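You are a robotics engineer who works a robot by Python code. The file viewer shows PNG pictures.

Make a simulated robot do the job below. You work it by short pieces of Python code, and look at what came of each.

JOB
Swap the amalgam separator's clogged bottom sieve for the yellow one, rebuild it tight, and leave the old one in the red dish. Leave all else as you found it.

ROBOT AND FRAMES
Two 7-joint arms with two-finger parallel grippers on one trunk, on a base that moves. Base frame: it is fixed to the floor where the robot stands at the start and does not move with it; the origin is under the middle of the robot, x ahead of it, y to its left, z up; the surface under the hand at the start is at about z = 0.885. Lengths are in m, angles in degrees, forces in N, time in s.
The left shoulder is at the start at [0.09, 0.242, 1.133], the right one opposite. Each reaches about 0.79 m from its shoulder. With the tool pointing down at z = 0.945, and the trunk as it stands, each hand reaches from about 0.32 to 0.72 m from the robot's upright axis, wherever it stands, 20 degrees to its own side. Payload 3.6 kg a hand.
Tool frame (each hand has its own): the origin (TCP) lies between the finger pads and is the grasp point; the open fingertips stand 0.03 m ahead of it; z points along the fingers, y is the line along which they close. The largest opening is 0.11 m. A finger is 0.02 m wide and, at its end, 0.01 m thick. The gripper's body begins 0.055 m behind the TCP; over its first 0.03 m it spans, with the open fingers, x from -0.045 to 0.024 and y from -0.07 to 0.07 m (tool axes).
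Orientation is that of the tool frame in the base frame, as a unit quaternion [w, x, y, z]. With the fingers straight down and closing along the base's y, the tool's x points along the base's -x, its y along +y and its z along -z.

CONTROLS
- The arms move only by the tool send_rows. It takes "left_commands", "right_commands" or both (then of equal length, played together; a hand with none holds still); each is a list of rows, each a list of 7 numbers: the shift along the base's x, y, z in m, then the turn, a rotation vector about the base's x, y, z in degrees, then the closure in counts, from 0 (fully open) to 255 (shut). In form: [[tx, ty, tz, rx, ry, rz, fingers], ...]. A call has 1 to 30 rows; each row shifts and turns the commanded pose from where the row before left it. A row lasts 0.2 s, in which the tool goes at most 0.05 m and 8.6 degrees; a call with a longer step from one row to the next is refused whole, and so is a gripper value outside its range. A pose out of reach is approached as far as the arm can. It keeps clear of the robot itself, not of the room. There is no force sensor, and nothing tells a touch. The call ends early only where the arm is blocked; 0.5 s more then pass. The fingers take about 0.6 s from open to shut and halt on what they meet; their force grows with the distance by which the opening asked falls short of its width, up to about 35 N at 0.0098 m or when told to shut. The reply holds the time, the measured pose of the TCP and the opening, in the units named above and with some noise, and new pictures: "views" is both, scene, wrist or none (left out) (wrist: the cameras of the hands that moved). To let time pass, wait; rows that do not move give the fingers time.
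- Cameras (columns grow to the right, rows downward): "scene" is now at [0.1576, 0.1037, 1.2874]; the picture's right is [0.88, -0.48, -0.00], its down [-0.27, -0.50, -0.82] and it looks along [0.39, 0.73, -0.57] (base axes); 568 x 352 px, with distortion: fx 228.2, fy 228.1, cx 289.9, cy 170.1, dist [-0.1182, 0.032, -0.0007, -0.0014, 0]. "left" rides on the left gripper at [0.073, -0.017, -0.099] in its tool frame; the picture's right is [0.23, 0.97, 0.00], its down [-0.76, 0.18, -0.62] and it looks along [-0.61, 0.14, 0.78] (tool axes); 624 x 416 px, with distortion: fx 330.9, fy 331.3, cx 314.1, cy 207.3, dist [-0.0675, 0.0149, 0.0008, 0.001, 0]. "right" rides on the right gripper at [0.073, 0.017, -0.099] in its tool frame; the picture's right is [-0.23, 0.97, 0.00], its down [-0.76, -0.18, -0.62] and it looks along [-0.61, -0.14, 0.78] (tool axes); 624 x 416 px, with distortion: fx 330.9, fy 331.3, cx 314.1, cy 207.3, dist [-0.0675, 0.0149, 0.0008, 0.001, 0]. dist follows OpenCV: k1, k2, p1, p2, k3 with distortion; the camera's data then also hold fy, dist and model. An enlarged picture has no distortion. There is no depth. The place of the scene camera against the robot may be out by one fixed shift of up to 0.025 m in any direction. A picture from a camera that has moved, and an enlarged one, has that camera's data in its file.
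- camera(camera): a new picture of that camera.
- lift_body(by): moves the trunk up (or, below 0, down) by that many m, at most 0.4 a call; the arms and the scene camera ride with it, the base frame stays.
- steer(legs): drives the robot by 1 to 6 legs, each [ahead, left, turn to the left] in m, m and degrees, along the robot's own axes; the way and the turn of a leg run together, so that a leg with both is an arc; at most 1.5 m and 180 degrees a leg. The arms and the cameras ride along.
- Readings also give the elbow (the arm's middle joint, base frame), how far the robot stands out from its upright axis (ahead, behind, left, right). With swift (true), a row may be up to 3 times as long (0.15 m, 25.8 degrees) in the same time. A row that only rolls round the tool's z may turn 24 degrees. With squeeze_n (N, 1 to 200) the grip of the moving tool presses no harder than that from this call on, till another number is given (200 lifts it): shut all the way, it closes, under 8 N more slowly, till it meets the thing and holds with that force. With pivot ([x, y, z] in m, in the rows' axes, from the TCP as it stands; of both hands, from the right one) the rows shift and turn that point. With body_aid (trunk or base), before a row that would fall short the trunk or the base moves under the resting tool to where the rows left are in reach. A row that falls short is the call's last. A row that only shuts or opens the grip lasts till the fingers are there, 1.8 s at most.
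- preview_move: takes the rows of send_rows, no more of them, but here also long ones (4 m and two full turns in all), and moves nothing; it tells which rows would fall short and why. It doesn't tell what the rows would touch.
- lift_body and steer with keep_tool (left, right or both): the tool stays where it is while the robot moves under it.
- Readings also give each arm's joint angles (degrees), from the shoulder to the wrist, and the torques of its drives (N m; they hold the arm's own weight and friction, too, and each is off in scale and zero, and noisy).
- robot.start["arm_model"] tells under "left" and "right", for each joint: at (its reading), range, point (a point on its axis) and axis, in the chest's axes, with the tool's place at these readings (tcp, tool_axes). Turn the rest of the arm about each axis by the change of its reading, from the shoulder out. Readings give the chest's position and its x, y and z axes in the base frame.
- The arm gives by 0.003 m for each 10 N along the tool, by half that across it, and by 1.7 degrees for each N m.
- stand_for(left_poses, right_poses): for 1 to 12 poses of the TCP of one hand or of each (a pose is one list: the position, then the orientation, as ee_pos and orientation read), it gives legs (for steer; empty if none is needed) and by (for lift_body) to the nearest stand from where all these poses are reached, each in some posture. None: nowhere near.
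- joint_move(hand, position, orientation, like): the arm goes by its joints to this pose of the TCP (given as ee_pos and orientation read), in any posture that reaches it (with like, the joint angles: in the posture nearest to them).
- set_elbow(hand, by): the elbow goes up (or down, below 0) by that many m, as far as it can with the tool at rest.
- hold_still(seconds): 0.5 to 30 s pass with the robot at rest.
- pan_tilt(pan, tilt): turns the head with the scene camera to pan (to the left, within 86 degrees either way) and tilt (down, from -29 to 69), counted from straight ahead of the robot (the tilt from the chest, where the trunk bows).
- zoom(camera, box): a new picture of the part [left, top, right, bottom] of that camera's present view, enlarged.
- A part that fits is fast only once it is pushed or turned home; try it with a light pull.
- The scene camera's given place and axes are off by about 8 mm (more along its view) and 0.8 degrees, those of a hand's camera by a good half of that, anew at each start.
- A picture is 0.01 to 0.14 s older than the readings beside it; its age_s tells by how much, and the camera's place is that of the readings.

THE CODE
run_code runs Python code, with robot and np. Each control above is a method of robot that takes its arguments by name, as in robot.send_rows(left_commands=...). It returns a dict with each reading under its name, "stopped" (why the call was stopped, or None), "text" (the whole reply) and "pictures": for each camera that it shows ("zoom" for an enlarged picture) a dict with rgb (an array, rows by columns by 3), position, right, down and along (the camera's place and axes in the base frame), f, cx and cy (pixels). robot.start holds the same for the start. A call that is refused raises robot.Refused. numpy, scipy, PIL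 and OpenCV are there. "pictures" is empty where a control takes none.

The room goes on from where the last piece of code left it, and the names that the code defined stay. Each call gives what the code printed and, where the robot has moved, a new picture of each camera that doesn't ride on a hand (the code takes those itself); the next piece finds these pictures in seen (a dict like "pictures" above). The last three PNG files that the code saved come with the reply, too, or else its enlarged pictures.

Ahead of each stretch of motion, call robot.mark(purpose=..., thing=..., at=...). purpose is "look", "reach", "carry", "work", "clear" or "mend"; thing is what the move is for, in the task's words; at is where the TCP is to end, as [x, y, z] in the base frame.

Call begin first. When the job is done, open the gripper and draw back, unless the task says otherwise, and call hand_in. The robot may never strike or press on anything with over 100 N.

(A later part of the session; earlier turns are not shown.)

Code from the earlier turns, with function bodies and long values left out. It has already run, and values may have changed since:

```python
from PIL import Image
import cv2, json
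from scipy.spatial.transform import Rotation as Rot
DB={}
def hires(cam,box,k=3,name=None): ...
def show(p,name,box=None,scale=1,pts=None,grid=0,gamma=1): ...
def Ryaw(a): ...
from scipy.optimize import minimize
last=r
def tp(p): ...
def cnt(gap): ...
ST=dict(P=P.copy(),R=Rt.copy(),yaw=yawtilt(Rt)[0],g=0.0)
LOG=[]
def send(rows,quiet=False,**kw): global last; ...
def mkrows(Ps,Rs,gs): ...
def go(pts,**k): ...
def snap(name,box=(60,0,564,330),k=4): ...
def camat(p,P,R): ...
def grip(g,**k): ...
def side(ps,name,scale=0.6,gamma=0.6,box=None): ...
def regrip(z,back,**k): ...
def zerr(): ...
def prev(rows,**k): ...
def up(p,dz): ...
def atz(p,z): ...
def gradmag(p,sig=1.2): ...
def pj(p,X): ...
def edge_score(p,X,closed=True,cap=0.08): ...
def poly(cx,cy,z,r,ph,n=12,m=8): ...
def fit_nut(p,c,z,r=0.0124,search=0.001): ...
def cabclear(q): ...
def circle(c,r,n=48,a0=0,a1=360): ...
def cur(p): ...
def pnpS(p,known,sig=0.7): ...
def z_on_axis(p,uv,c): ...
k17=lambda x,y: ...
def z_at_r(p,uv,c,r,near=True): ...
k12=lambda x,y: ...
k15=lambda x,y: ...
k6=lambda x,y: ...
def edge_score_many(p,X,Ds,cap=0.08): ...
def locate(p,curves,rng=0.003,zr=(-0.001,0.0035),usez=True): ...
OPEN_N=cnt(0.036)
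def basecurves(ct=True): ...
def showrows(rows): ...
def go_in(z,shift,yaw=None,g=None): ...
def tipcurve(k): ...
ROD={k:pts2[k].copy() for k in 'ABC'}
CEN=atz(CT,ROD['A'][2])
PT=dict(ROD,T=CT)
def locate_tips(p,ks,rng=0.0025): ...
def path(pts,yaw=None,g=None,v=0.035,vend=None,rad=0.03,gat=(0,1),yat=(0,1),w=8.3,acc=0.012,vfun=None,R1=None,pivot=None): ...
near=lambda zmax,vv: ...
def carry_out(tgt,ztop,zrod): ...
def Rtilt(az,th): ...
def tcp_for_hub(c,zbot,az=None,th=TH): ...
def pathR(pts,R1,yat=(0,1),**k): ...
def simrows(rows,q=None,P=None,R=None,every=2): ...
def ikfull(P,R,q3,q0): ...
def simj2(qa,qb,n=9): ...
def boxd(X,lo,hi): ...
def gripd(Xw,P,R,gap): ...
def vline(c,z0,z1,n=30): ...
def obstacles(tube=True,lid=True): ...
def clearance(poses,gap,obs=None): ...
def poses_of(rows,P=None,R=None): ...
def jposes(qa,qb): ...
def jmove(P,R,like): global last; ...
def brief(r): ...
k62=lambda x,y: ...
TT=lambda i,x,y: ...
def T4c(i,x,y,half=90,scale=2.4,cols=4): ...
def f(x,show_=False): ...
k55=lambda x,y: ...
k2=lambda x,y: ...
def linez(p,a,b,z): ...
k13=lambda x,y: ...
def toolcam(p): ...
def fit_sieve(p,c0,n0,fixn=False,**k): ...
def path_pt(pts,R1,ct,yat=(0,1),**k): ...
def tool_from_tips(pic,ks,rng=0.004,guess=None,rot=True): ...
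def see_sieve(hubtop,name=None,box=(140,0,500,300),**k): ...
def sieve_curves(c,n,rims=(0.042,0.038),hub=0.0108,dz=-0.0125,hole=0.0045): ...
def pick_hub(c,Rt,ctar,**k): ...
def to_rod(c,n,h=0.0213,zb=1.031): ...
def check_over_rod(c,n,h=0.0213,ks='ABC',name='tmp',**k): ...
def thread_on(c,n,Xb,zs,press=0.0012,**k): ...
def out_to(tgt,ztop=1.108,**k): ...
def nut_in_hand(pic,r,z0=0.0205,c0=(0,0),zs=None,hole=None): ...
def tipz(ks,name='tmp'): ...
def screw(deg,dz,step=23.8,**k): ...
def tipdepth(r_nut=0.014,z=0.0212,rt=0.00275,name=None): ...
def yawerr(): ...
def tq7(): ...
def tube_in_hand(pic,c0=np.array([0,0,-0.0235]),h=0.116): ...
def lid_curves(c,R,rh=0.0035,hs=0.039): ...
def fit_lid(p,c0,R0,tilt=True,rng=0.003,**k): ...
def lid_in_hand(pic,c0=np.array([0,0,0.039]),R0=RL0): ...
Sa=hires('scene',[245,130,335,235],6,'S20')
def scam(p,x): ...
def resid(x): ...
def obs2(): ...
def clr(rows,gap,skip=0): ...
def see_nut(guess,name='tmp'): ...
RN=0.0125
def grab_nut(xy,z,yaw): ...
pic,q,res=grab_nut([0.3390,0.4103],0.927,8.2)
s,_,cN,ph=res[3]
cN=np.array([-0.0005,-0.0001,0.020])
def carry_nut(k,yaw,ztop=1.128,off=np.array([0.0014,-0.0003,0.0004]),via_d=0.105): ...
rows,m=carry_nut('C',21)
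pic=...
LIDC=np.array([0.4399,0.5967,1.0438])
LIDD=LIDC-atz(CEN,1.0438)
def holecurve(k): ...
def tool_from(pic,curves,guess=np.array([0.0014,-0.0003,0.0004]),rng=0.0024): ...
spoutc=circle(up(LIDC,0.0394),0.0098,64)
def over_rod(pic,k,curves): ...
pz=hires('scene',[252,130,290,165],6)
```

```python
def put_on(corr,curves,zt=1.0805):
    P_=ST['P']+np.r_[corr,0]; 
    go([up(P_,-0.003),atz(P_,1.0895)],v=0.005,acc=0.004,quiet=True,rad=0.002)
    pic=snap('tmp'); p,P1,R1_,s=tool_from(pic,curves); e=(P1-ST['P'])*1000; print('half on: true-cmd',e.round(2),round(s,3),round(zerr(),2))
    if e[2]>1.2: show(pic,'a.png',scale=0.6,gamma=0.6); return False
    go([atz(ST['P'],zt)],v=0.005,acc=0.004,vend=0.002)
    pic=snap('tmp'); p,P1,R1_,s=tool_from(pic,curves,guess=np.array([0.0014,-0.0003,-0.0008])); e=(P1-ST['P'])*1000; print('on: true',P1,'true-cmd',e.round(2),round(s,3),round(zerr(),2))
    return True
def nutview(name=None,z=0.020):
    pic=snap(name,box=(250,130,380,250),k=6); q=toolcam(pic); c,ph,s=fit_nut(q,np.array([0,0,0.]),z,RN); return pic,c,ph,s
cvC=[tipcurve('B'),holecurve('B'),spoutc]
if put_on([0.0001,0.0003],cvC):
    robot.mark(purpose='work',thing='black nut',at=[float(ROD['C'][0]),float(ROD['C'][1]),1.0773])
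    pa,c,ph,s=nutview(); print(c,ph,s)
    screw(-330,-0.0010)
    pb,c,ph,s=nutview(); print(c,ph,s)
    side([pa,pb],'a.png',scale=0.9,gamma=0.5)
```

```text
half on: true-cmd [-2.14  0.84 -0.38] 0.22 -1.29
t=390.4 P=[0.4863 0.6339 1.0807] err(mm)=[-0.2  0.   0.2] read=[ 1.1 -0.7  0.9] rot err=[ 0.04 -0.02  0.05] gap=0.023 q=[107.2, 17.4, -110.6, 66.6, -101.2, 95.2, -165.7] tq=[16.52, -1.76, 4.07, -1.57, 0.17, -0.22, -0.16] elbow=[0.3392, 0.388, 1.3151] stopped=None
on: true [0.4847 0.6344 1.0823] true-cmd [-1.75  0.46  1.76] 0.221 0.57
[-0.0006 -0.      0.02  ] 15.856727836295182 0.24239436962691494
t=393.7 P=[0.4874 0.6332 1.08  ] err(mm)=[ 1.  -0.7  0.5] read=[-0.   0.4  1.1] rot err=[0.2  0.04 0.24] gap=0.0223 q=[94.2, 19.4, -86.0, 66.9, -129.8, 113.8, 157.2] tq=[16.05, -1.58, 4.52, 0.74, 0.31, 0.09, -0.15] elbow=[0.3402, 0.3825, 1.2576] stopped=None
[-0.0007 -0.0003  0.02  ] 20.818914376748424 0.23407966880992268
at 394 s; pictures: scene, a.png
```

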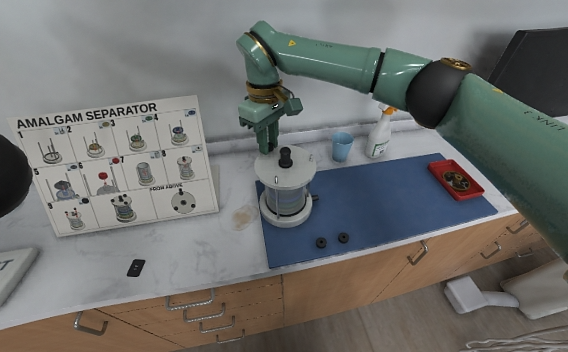

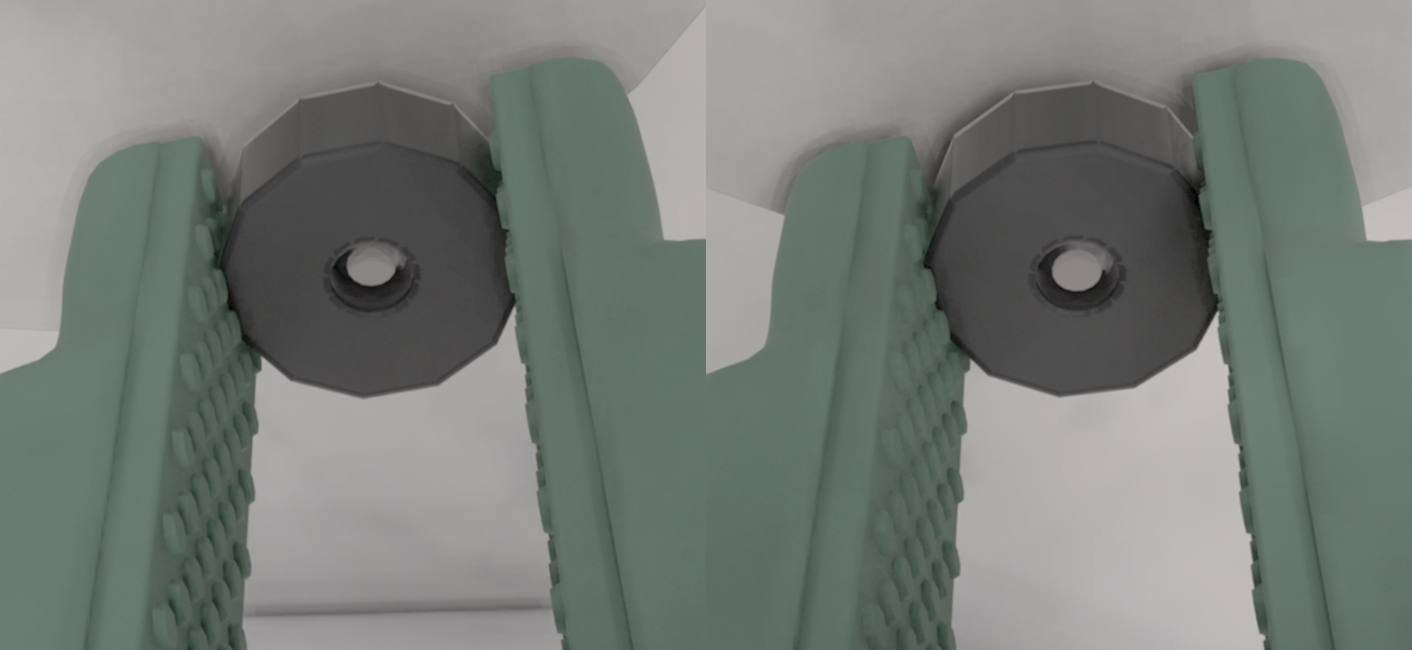

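```python
def run_down(z1):
    for i in range(3):
        regrip(z1 if i==0 else ST['P'][2],330,quiet=True); g0=last['right_finger_gap']
        screw(-330,-0.00092,quiet=True); print(g0,last['right_finger_gap'],round(zerr(),1),tq7(),last['stopped'])
        if last['stopped']: break
    pc,c,ph,s=nutview(z=0.0195); print(c,ph,s); return pc,ph
pc,ph=run_down(1.0807)
side([pb,pc],'a.png',scale=0.9,gamma=0.5)
print(ST['P'],ST['yaw'])
```

```text
0.0236 0.0235 -0.5 -0.17 None
0.0238 0.0238 -1.7 -0.23 None
0.0225 0.0225 -2.5 -0.16 None
[-0.0016 -0.0005  0.0195] 23.84691331072733 0.22106883616655507
[0.4864 0.6339 1.0779] -309.0
at 417 s; pictures: scene, a.png
```

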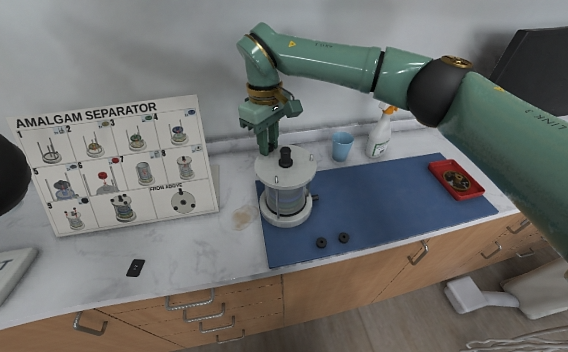

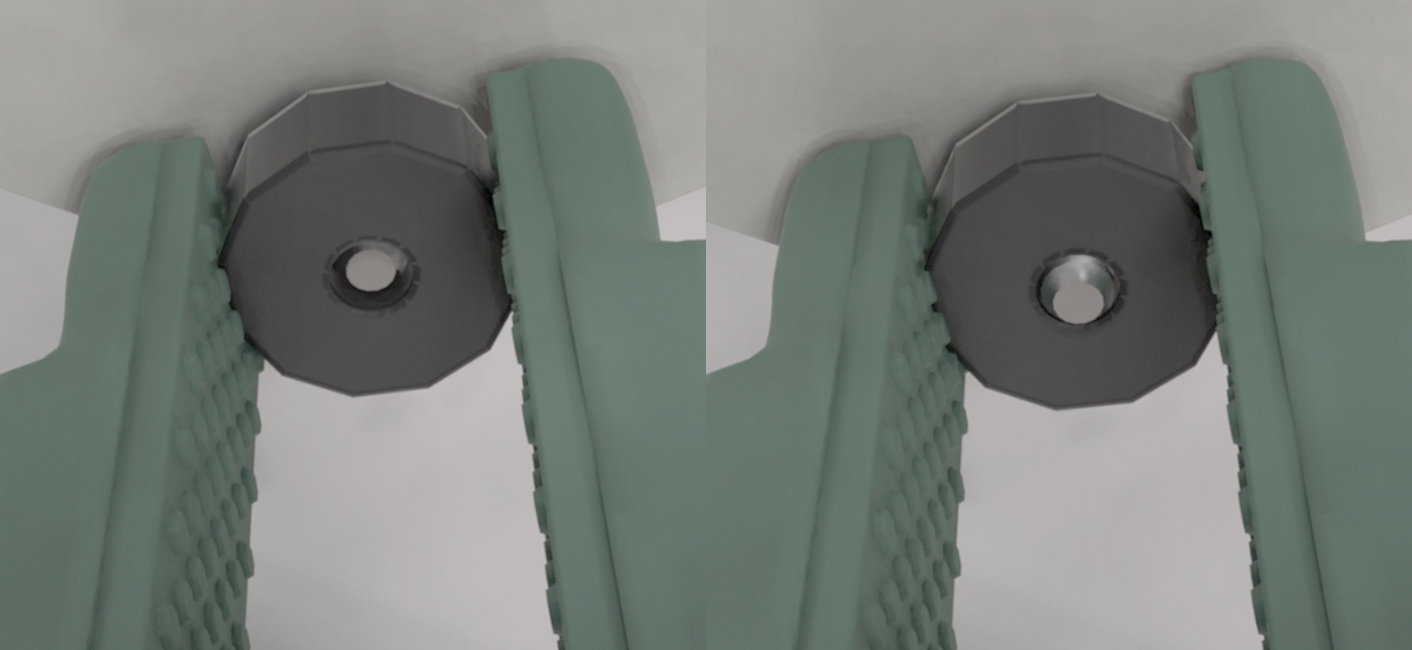

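```python
S22=hires('scene',[245,130,335,235],6,'S22')
def finish(ph,first=120,steps=(15,15,12,10,10,8,8,8),tq_stop=0.56):
    back=210+((15-ph+15)%30-15)
    regrip(ST['P'][2],back,quiet=True); print('gap',last['right_finger_gap'],'idle',tq7(),'yaw',ST['yaw'])
    y0=ST['yaw']; screw(-first,-0.0002,quiet=True); print(round(ST['yaw']-y0),round(tq7()+0.19,2),round(yawerr(),2))
    for d_ in steps:
        screw(-d_,0,quiet=True); pic,c,ph,s=nutview(z=0.019)
        print(round(ST['yaw']-y0),round(tq7()+0.19,2),round(yawerr(),2),last['right_finger_gap'],'phase',round(ph,1),last['stopped'])
        if last['stopped'] or tq7()+0.19>tq_stop: break
    return pic
pd=finish(ph,steps=(15,15,12),tq_stop=0.3)
S23=hires('scene',[245,130,335,235],6,'S23')
side([pc,pd],'a.png',scale=0.9,gamma=0.5); side([S22,S23],'b.png',scale=1.5,gamma=0.8,box=(0,0,560,640))
```

```text
gap 0.0237 idle -0.21 yaw -107.84691331072736
-120 0.07 -0.16
-135 0.08 0.17 0.0237 phase 11.3 None
-150 0.06 0.19 0.0237 phase 11.8 None
-162 0.16 0.33 0.0237 phase 19.6 None
at 423 s; pictures: scene, a.png, b.png
```

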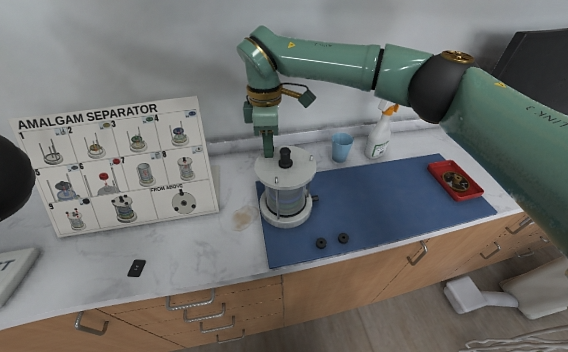

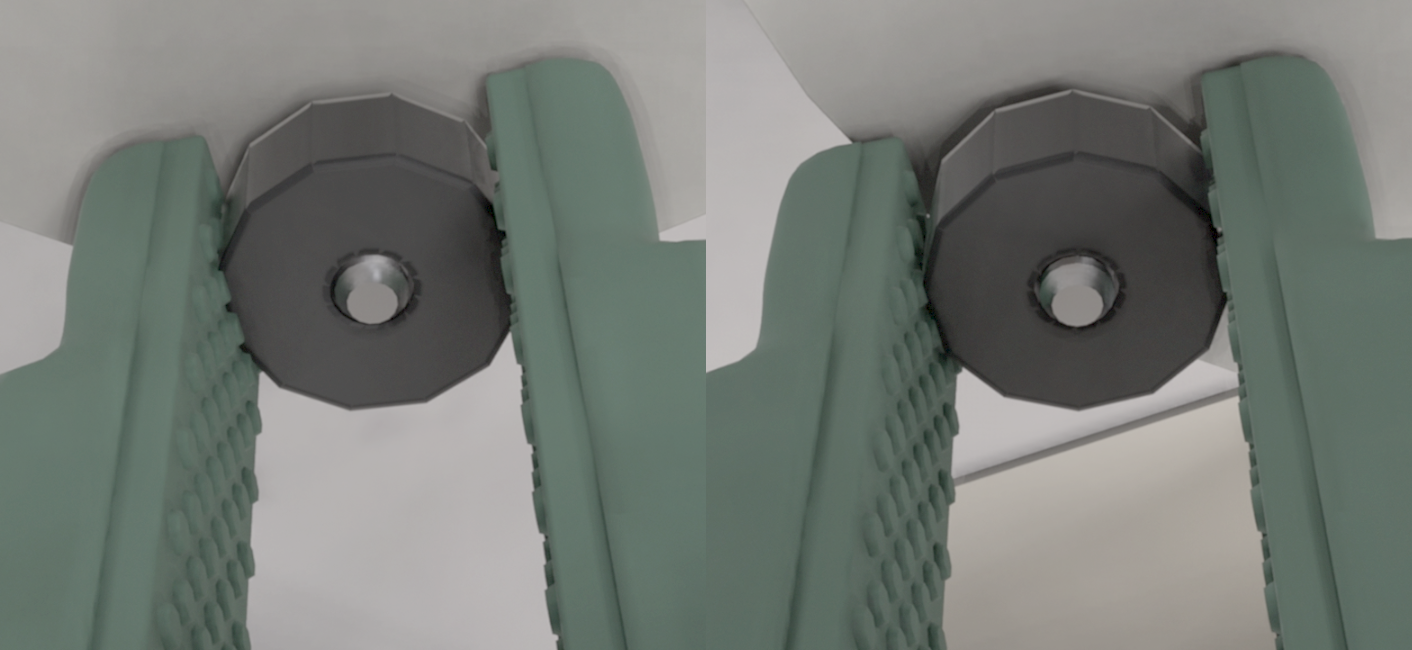

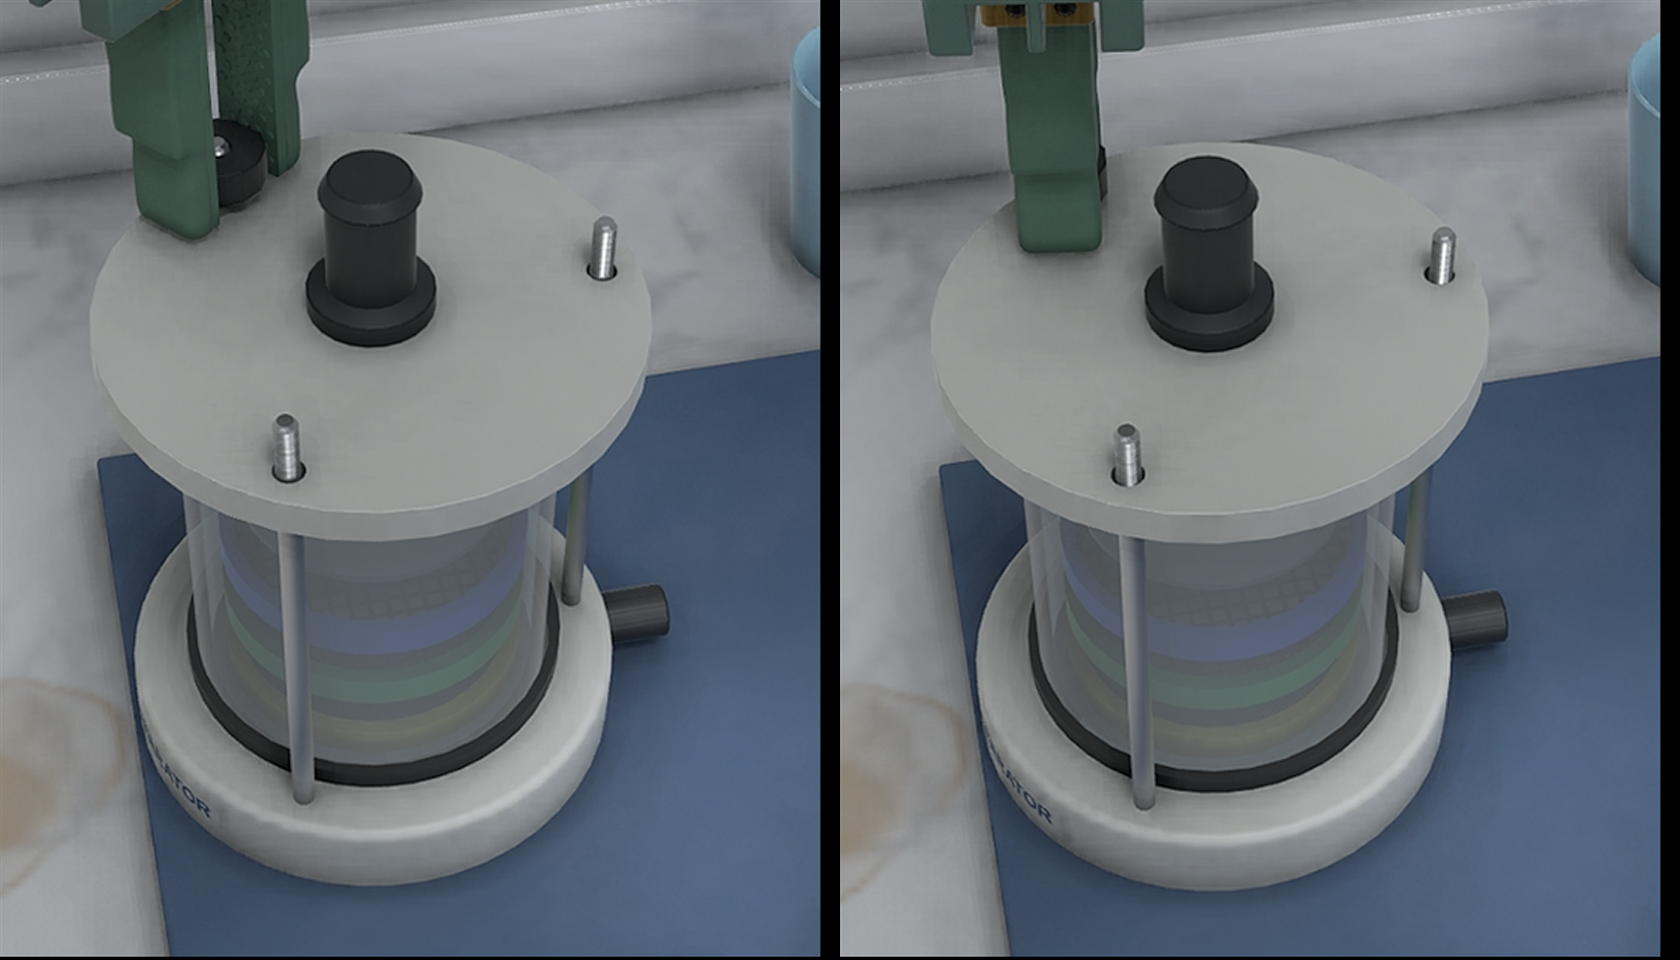

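```python
S24=hires('scene',[245,130,335,235],6,'S24')
def crop(p,c,w=45,h=45,s=5): return show(p,None,box=(c[0]-w,c[1]-h,c[0]+w,c[1]+h),scale=s,gamma=0.8)
rowsI=[np.hstack([crop(p_,c_) for p_ in (Sa,S22,S23,S24)]) for c_ in ((192,305),(401,168))]
Image.fromarray(np.vstack(rowsI)).save('a.png')
def shift(a,b,box):
    l,t,r,bt=box; A=a['rgb'][t:bt,l:r].mean(2).astype(np.float32); B=b['rgb'][t-12:bt+12,l-12:r+12].mean(2).astype(np.float32)
    m=cv2.matchTemplate(B,A,cv2.TM_CCOEFF_NORMED); y,x=np.unravel_index(m.argmax(),m.shape)
    sub=lambda a,b,c:0.5*(a-c)/(a-2*b+c)
    try: return np.round([x-12+sub(*m[y,x-1:x+2]),y-12+sub(*m[y-1:y+2,x])],2),round(float(m.max()),2)
    except Exception: return (x-12,y-12),float(m.max())
boxes=dict(matcorner=(55,295,85,325),outlet=(410,380,455,435),footA=(190,520,215,545),tipA=(180,272,202,290),holeA=(178,310,208,326),tipB=(392,140,414,158),holeB=(388,176,414,191),spout=(208,97,285,152),cup=(520,20,534,120),basefront=(200,560,300,600),tubefoot=(230,500,300,530))
for k_,b_ in boxes.items(): print(k_,shift(S22,S23,b_),shift(S22,S24,b_),shift(S22,Sa,b_))
for p_ in (Sa,S22,S23,S24): print(p_['position'],p_['along'])
pic=snap('hC3'); show(pic,'b.png',scale=0.6,gamma=0.7)
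```

```text
matcorner (array([1.16, 4.26]), 0.99) (array([1.16, 4.26]), 0.99) (array([0.1 , 3.47]), 0.99)
outlet (array([-0.98,  4.27]), 0.99) (array([-0.98,  4.27]), 0.99) (array([-2.26,  3.41]), 0.98)
footA (array([0.46, 3.72]), 0.97) (array([0.47, 3.72]), 0.97) (array([-1.05,  2.57]), 0.96)
tipA (array([0.85, 6.58]), 0.96) (array([0.85, 6.58]), 0.96) (array([10.91, -9.39]), 0.51)
holeA (array([0.03, 2.68]), 0.8) (array([0.03, 2.68]), 0.8) (array([-0.92,  4.1 ]), 0.48)
tipB (array([-0.74,  7.11]), 0.96) (array([-0.74,  7.11]), 0.96) (array([-2.39,  5.92]), 0.92)
holeB (array([-0.63,  3.52]), 0.84) (array([-0.63,  3.51]), 0.84) (array([-2.27,  5.2 ]), 0.57)
spout (array([-2.39,  3.99]), 0.99) (array([-2.39,  3.99]), 0.99) ((np.int64(-12), np.int64(-12)), -0.1163494735956192)
cup (array([-1.64,  4.73]), 0.94) (array([-1.64,  4.73]), 0.94) ((np.int64(-12), np.int64(-12)), 0.512313961982727)
basefront (array([0.77, 3.35]), 0.99) (array([0.73, 3.35]), 0.99) (array([-1.64,  2.11]), 0.99)
tubefoot (array([-0.29,  3.95]), 0.99) (array([-0.28,  3.96]), 0.99) (array([-2.73,  2.85]), 0.99)
[0.0598 0.5801 1.3984] [ 0.7171 -0.0432 -0.6956]
[0.061  0.5807 1.3942] [ 0.7171 -0.0432 -0.6956]
[0.0602 0.5808 1.3986] [ 0.7169 -0.0435 -0.6958]
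[0.0602 0.5808 1.3986] [ 0.7169 -0.0435 -0.6958]
at 423 s; pictures: a.png, b.png
```

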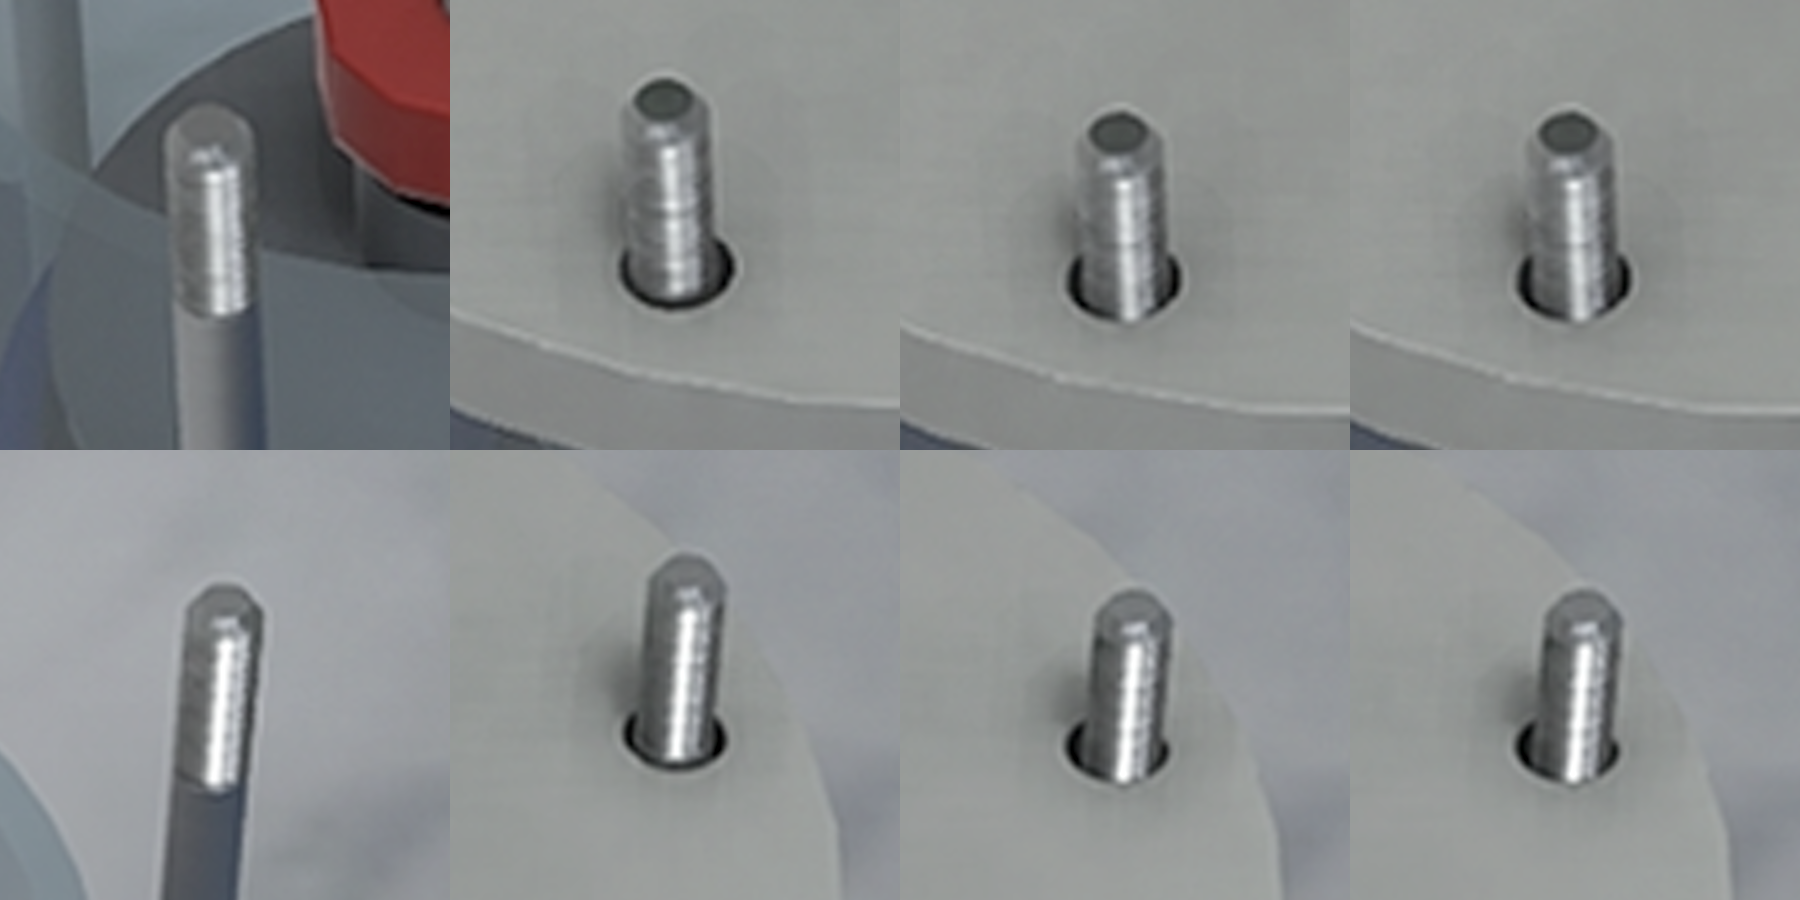

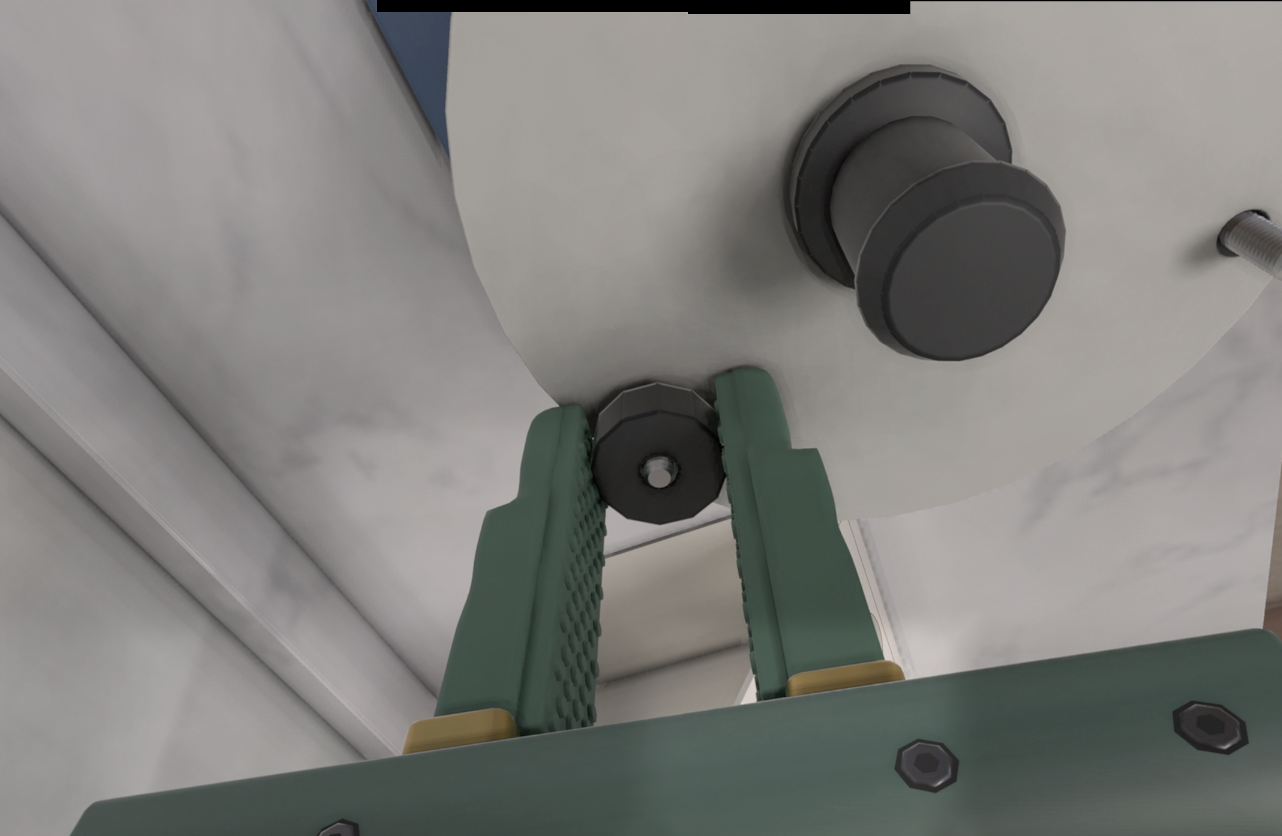

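```python
robot.mark(purpose='clear',thing='black nut',at=[float(ROD['C'][0]),float(ROD['C'][1]),1.128])
grip(OPEN_N,quiet=True)
def to_spot(tgt,yaw,ztop=1.128,via_d=0.115,v=0.04):
    d=tgt-CEN; d[2]=0; via=atz(CEN+d/np.linalg.norm(d)*via_d,ztop-0.004); X0=ST['P'].copy()
    rows=path([atz(X0,ztop+0.004),via,up(tgt,0.05),tgt],v=v,rad=0.018,vend=0.004)
    Ps=X0+np.cumsum(np.array(rows)[:,:3],0); k=int(np.argmax(Ps[:,2]>=1.10))+1   # start turning once clear of the nut
    e=int(np.max(np.where(Ps[:,2]>1.0)))+1                                          # be done before the camera sinks to the lid's height
    n=max(e-k,int(np.ceil(abs(yaw-ST['yaw'])/24))+1); src=Ps[k-1:e]
    Q=np.array([np.interp(np.arange(1,n+1)/n,np.linspace(0,1,len(src)),src[:,j]) for j in range(3)]).T
    wt=np.ones(n); wt[0]=wt[-1]=0.5; f=np.cumsum(wt)/wt.sum()
    Ps=np.vstack([Ps[:k],Q,Ps[e:]]); ys=np.r_[np.full(k,ST['yaw']),ST['yaw']+(yaw-ST['yaw'])*f,np.full(len(Ps)-k-n,yaw)]
    return mkrows(Ps,[Ryaw(y) for y in ys],np.full(len(Ps),ST['g']))
tgt=np.array([0.3307,0.4635,0.938])
rows=to_spot(tgt,23.3); print(np.round(rows,3)); prev(rows,swift=True); print(clr(rows,0.036))
```

```text
[[  0.      0.      0.013   0.      0.     -0.    171.545]
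 [ -0.     -0.      0.024   0.      0.      0.    171.545]
 [ -0.01   -0.011   0.009   0.      0.     11.275 171.545]
 [ -0.011  -0.012   0.007   0.      0.     22.55  171.545]
 [ -0.015  -0.016  -0.001   0.      0.     22.55  171.545]
 [ -0.015  -0.016  -0.001   0.      0.     22.55  171.545]
 [ -0.015  -0.016  -0.001   0.      0.     22.55  171.545]
 [ -0.015  -0.016  -0.001   0.      0.     22.55  171.545]
 [ -0.015  -0.016  -0.001   0.      0.     22.55  171.545]
 [ -0.014  -0.015  -0.007   0.      0.     22.55  171.545]
 [ -0.012  -0.013  -0.011   0.      0.     22.55  171.545]
 [ -0.006  -0.007  -0.021   0.      0.     22.55  171.545]
 [ -0.006  -0.007  -0.021   0.      0.     22.55  171.545]
 [ -0.006  -0.007  -0.021   0.      0.     22.55  171.545]
 [ -0.005  -0.006  -0.019   0.      0.     22.55  171.545]
 [ -0.005  -0.006  -0.018   0.      0.     11.275 171.545]
 [ -0.005  -0.006  -0.027   0.      0.     -0.    171.545]
 [ -0.     -0.001  -0.021   0.      0.      0.    171.545]
 [  0.      0.     -0.014   0.      0.      0.    171.545]
 [  0.      0.     -0.007   0.      0.      0.    171.545]]
20 every row is in reach
{'A': 0.0483, 'B': 0.0386, 'C': 0.014, 'spout': 0.0137, 'lid': 0.0102, 'tube': 0.0242, 'base': 0.0799, 'outlet': 0.1153, 'bottle': 0.257, 'cup': 0.2321}
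at 424 s; pictures: scene
```

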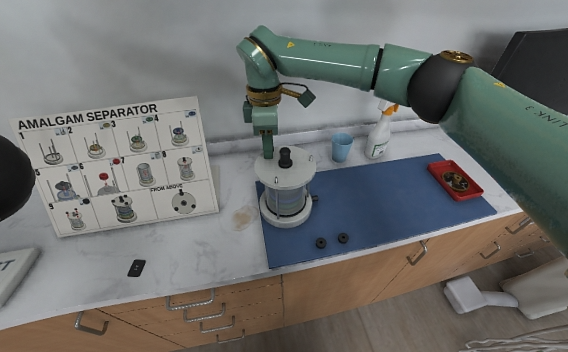

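```python
robot.mark(purpose='reach',thing='black nut',at=[0.3307,0.4635,0.927])
send(rows,swift=True)
c,ph=see_nut(tgt); print(zerr())
S25=hires('scene',[245,130,335,235],6,'S25'); show(S25,'b.png',scale=1.5,gamma=0.8)
```

```text
t=428.2 P=[0.3299 0.4627 0.9344] err(mm)=[-0.8 -0.8 -3.6] read=[-0.7 -1.6 -2.7] rot err=[0.1  0.02 0.12] gap=0.0358 q=[102.3, 50.4, -126.9, 121.4, -123.1, 71.6, -131.8] tq=[12.12, -1.71, 4.73, 0.71, 0.06, 0.03, -0.17] elbow=[0.3092, 0.2147, 1.2727] stopped=None
[(0.148, array([0.3299, 0.4626, 0.905 ]), 7.6), (0.187, array([0.3345, 0.4639, 0.906 ]), 27.0), (0.219, array([0.3339, 0.4634, 0.907 ]), 7.9)]
-3.149366012748178
at 428 s; pictures: scene, a.png, b.png
```

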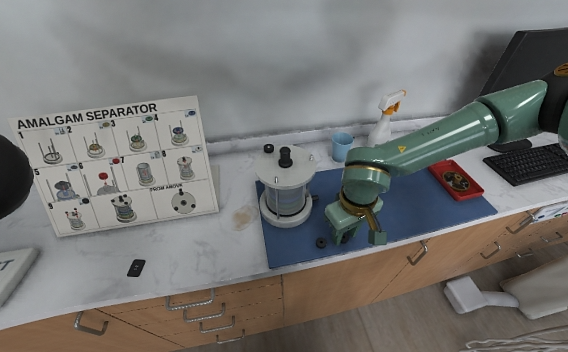

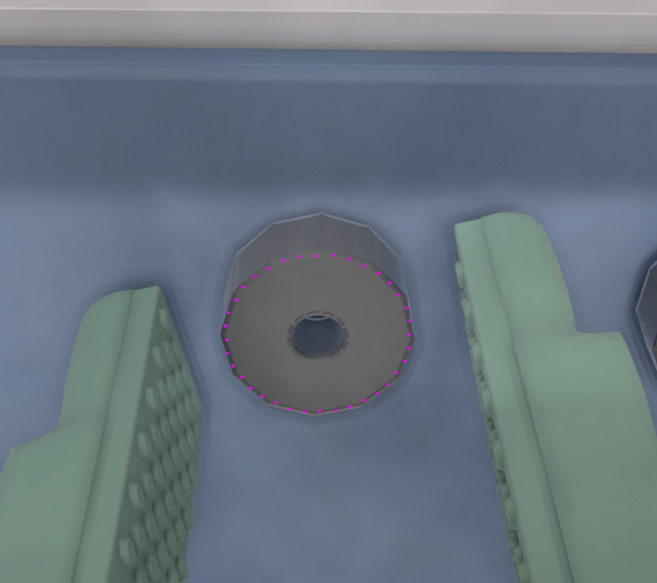

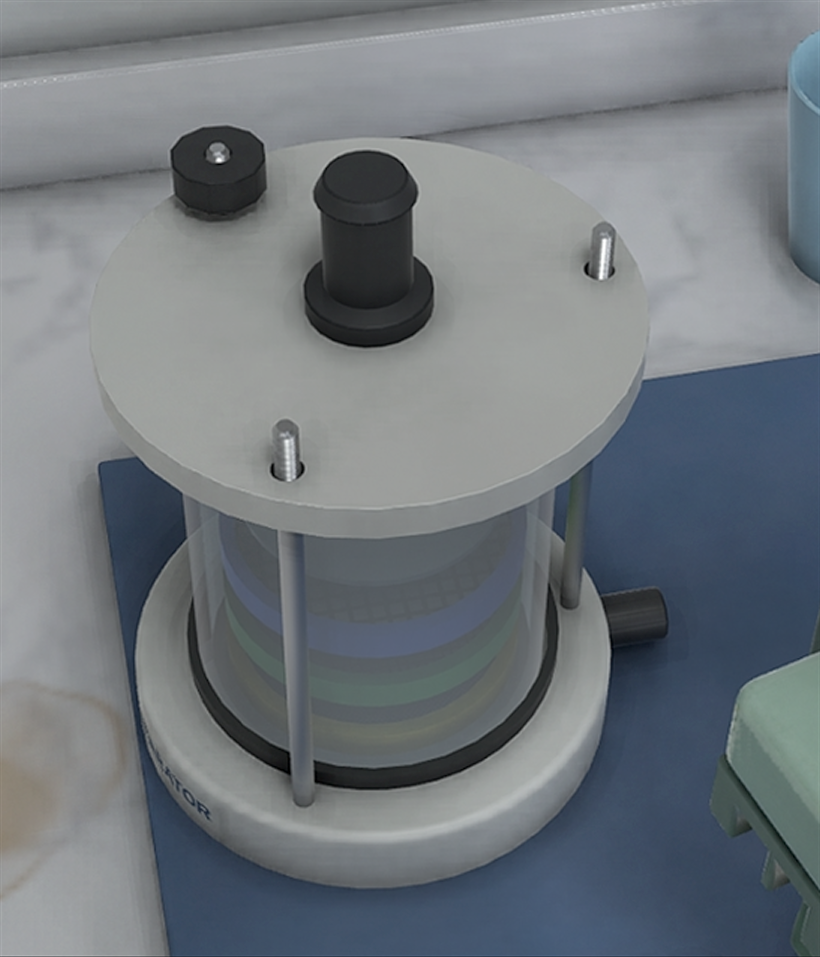

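```python
pic=DB['tmp']; p=cur(pic)
for z in (0.907,0.908,0.909,0.910,0.911):
    c,ph,s=fit_nut(p,np.array([0.3339-(z-0.907)*0.55,0.4634-(z-0.907)*0.23,z]),z,RN,search=0.0006); print(z,c.round(4),round(ph,1),round(s,3),round(edge_score(p,circle(c,0.0032,32)),3))
zs=[tp(robot.camera(camera='right')['pictures']['right'])[0] for _ in range(8)]; print((np.mean(zs,0)-ST['P'])*1000,np.std(zs,0)*1000)
for s_,r_ in LOG[-32:]: print(((np.array(r_['right_ee_pos'])-s_['P'])*1000).round(1),round(s_['yaw']),round(s_['g']),r_['chest position'],r_['stopped'])
```

```text
0.907 [0.3338 0.4634 0.907 ] 8.4 0.212 0.185
0.908 [0.3331 0.4635 0.908 ] 7.4 0.236 0.204
0.909 [0.3323 0.4634 0.909 ] 7.8 0.241 0.181
0.91 [0.3318 0.4632 0.91  ] 7.8 0.224 0.181
0.911 [0.3313 0.4633 0.911 ] 8.0 0.205 0.222
[-0.7873 -0.8098 -3.5987] [0. 0. 0.]
[ 0.4  0.7 -0.6] -81 0 [-0.0654, 0.5808, 1.2647] None
[-1.3  0.3 -0.2] -81 162 [-0.0654, 0.5807, 1.2647] None
[-1.6 -0.1 -0.3] -81 176 [-0.0654, 0.5807, 1.2647] None
[-1.2 -0.2 -0.2] -81 255 [-0.0654, 0.5806, 1.2647] None
[ 0.3 -0.5 -1.1] -81 255 [-0.0651, 0.5808, 1.2647] None
[ 0.8 -0.6  0. ] -81 255 [-0.0652, 0.5809, 1.2647] None
[-0.6  0.4  1.7] -81 255 [-0.0658, 0.5807, 1.2648] None
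[ 0.2 -0.4 -1.7] -81 167 [-0.0654, 0.5808, 1.2647] None
[ 0.3 -0.9 -0.6] 8 167 [-0.0655, 0.5807, 1.2647] None
[-0.2 -0.5 -0.4] 8 176 [-0.0655, 0.5807, 1.2647] None
[-0.2 -0.2  0.5] 8 255 [-0.0655, 0.5807, 1.2647] None
[ 0.5 -0.1 -0.4] 21 255 [-0.0647, 0.5807, 1.2624] None
[ 0.4  0.1 -1.4] 21 255 [-0.0647, 0.5806, 1.2624] None
[ 1.1 -0.7  0.9] 21 255 [-0.0653, 0.5798, 1.2616] None
[-0.   0.4  1.1] -309 255 [-0.0658, 0.5816, 1.2604] None
[ 1.2  1.3 -0.2] 21 172 [-0.0656, 0.5817, 1.2604] None
[ 0.1 -0.4  0.1] 21 255 [-0.0655, 0.5818, 1.2604] None
[ 0.6 -0.2 -0.3] -309 255 [-0.0642, 0.5809, 1.2618] None
[-0.9  0.3 -1.4] 21 172 [-0.0642, 0.5811, 1.2618] None
[-0.8 -0.4 -0.4] 21 255 [-0.0643, 0.5809, 1.2618] None
[-0.4 -1.  -0.3] -309 255 [-0.0655, 0.58, 1.2655] None
[ 0.9 -0.3 -1.4] 21 172 [-0.0654, 0.5799, 1.2616] None
[-0.2 -0.2 -2.5] 21 255 [-0.0654, 0.58, 1.2616] None
[ 0.1  0.2 -2.2] -309 255 [-0.0643, 0.5814, 1.2604] None
[ 0.7  0.4 -1.8] -108 172 [-0.0644, 0.5815, 1.2604] None
[-0.  -0.2 -1.7] -108 255 [-0.064, 0.5815, 1.2603] None
[ 0.1  0.2 -1.9] -228 255 [-0.0655, 0.5813, 1.2643] None
[-0.   0.1 -1.9] -243 255 [-0.0654, 0.5816, 1.2643] None
[ 0.4  0.1 -1.9] -258 255 [-0.0654, 0.5815, 1.2643] None
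[ 0.4 -0.  -1.9] -270 255 [-0.0654, 0.5814, 1.2643] None
[ 1.   0.3 -2.4] -270 172 [-0.0658, 0.581, 1.2643] None
[-0.7 -1.6 -2.7] 23 172 [-0.0663, 0.5803, 1.2624] None
at 428 s; pictures: none, as the robot has not moved
```

```python
ST['P'][2]-=0.0022
pic,q,res=grab_nut([0.3326,0.4634],0.9268,22.9); DB['hB']=pic
s,_,cN,ph=res[3]; show(q,'b.png',scale=0.9,gamma=0.6,pts=pj(q,poly(cN[0],cN[1],cN[2],RN,ph,m=3)))
rows,m=carry_nut('B',24,ztop=1.112,via_d=0.115)
if m>0.007 and abs(cN[0])<0.0015:
    send(rows)
    pic=snap('hB2'); show(pic,'a.png',scale=0.65,gamma=0.7)
```

```text
t=429.9 P=[0.3324 0.4637 0.927 ] err(mm)=[-0.2  0.3  0.2] read=[0.  0.7 0.6] rot err=[ 0.11  0.06 -0.02] gap=0.0227 q=[101.0, 49.9, -126.9, 120.0, -123.4, 70.7, -131.3] tq=[11.68, -2.01, 4.59, 0.5, 0.15, -0.03, -0.21] elbow=[0.3109, 0.2165, 1.2662] stopped=None
(0.165, 0.174, array([ 0.0027, -0.    ,  0.017 ]), 14.2)
(0.181, 0.217, array([0.0019, 0.0002, 0.018 ]), 14.6)
(0.2, 0.221, array([0.0011, 0.0001, 0.019 ]), 14.6)
(0.206, 0.181, array([0.0007, 0.    , 0.02  ]), 14.4)
(0.219, 0.21, array([-0.    , -0.0002,  0.021 ]), 14.9)
(0.205, 0.206, array([-0.0008, -0.0004,  0.022 ]), 14.1)
(0.201, 0.164, array([-0.002 , -0.0004,  0.023 ]), 12.1)
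hand {'A': 0.0743, 'B': 0.0117, 'C': 0.0754, 'spout': 0.02, 'lid': 0.024, 'tube': 0.038, 'base': 0.0798, 'outlet': 0.1131, 'bottle': 0.2127, 'cup': 0.2066}
nut {'A': 0.0836, 'C': 0.0859, 'spout': 0.0342, 'lid': 0.0195, 'tube': 0.0335, 'base': 0.0895, 'outlet': 0.1107, 'bottle': 0.2635, 'cup': 0.2152}
11 every row is in reach
t=432.4 P=[0.4505 0.5377 1.0982] err(mm)=[-1.4 -0.8  0.2] read=[ 0.5 -1.   1.4] rot err=[-0.11  0.07 -0.16] gap=0.0227 q=[116.7, 35.8, -116.6, 91.9, -99.8, 91.5, -162.6] tq=[16.14, -1.84, 5.6, -1.81, 0.04, -0.06, -0.17] elbow=[0.3205, 0.2854, 1.3473] stopped=None
at 432 s; pictures: scene, b.png, a.png
```

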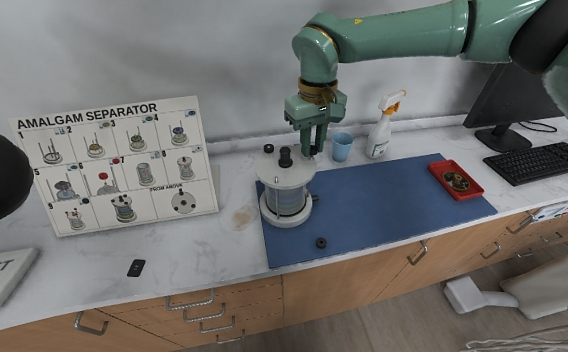

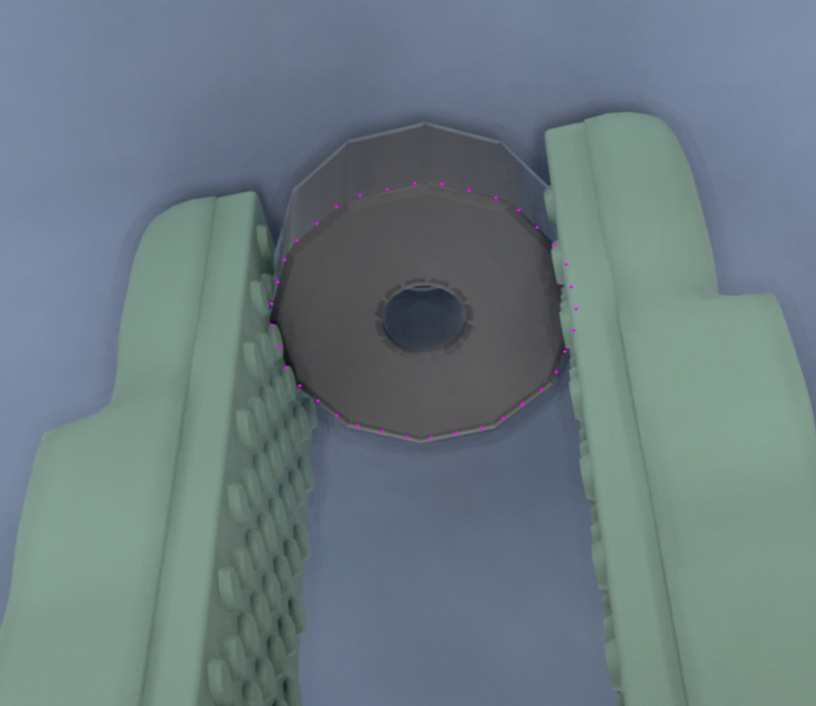

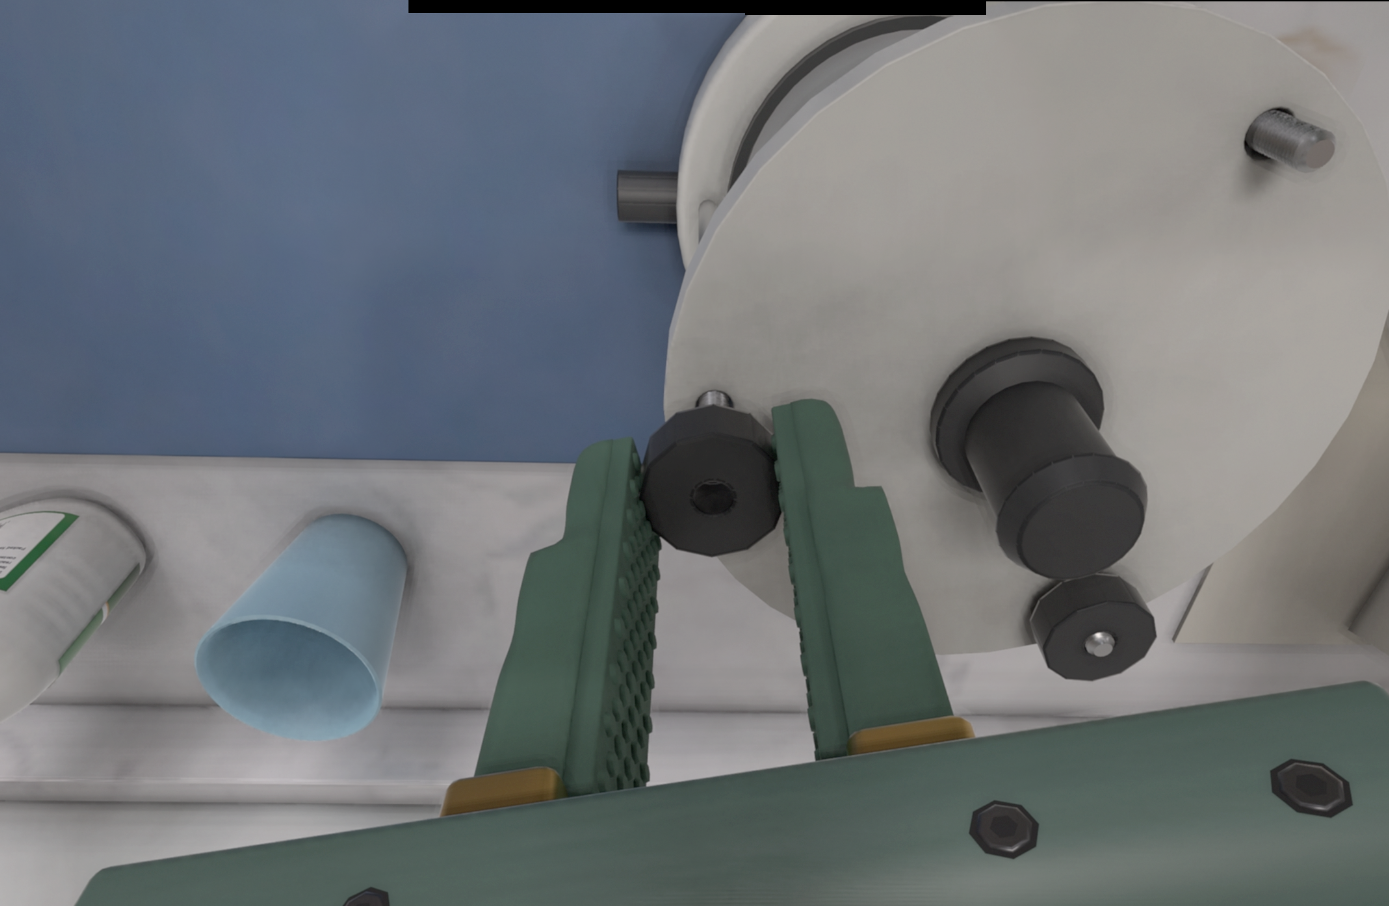

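```python
cN=np.array([0.0002,-0.0001,0.0207])
cvB=[tipcurve('A'),tipcurve('C')]
p,P1,R1_,s=tool_from(pic,cvB); Xb=P1+R1_@(cN+[0,0,0.0135])
print('true-cmd',((P1-ST['P'])*1000).round(2),round(s,3),'nut bottom - tip',((Xb-PT['B'])*1000).round(2))
for z in (1.0438,1.0448,1.0458):
    d,s=locate(p,[circle(atz(ROD[k],z),0.0038,32) for k in 'AB'],rng=0.002,usez=False); print(z,d*1000,round(s,3))
u=pj(p,atz(ROD['B'],1.045)[None])[0]
im1=show(p,None,scale=4,box=(u[0]-110,u[1]-60,u[0]+110,u[1]+140),gamma=0.7,pts=pj(p,np.vstack([circle(atz(ROD['B'],z),0.003,24) for z in (1.045,1.05)])))
u=pj(p,PT['A'][None])[0]
im2=show(p,None,scale=4,box=(u[0]-140,u[1]-100,u[0]+60,u[1]+100),gamma=0.7,pts=pj(p,tipcurve('A')))
Image.fromarray(np.hstack([im1,im2])).save('a.png')
pz=hires('scene',[295,135,333,172],6); show(pz,'b.png',scale=3,gamma=0.6)
```

```text
true-cmd [-1.24 -0.15 -0.19] 0.224 nut bottom - tip [ 0.61 -0.4   3.78]
1.0438 [0.5778 0.9072 0.    ] 0.183
1.0448 [0.4559 0.4308 0.    ] 0.203
1.0458 [ 0.1865 -0.0267  0.    ] 0.206
at 432 s; pictures: a.png, b.png
```

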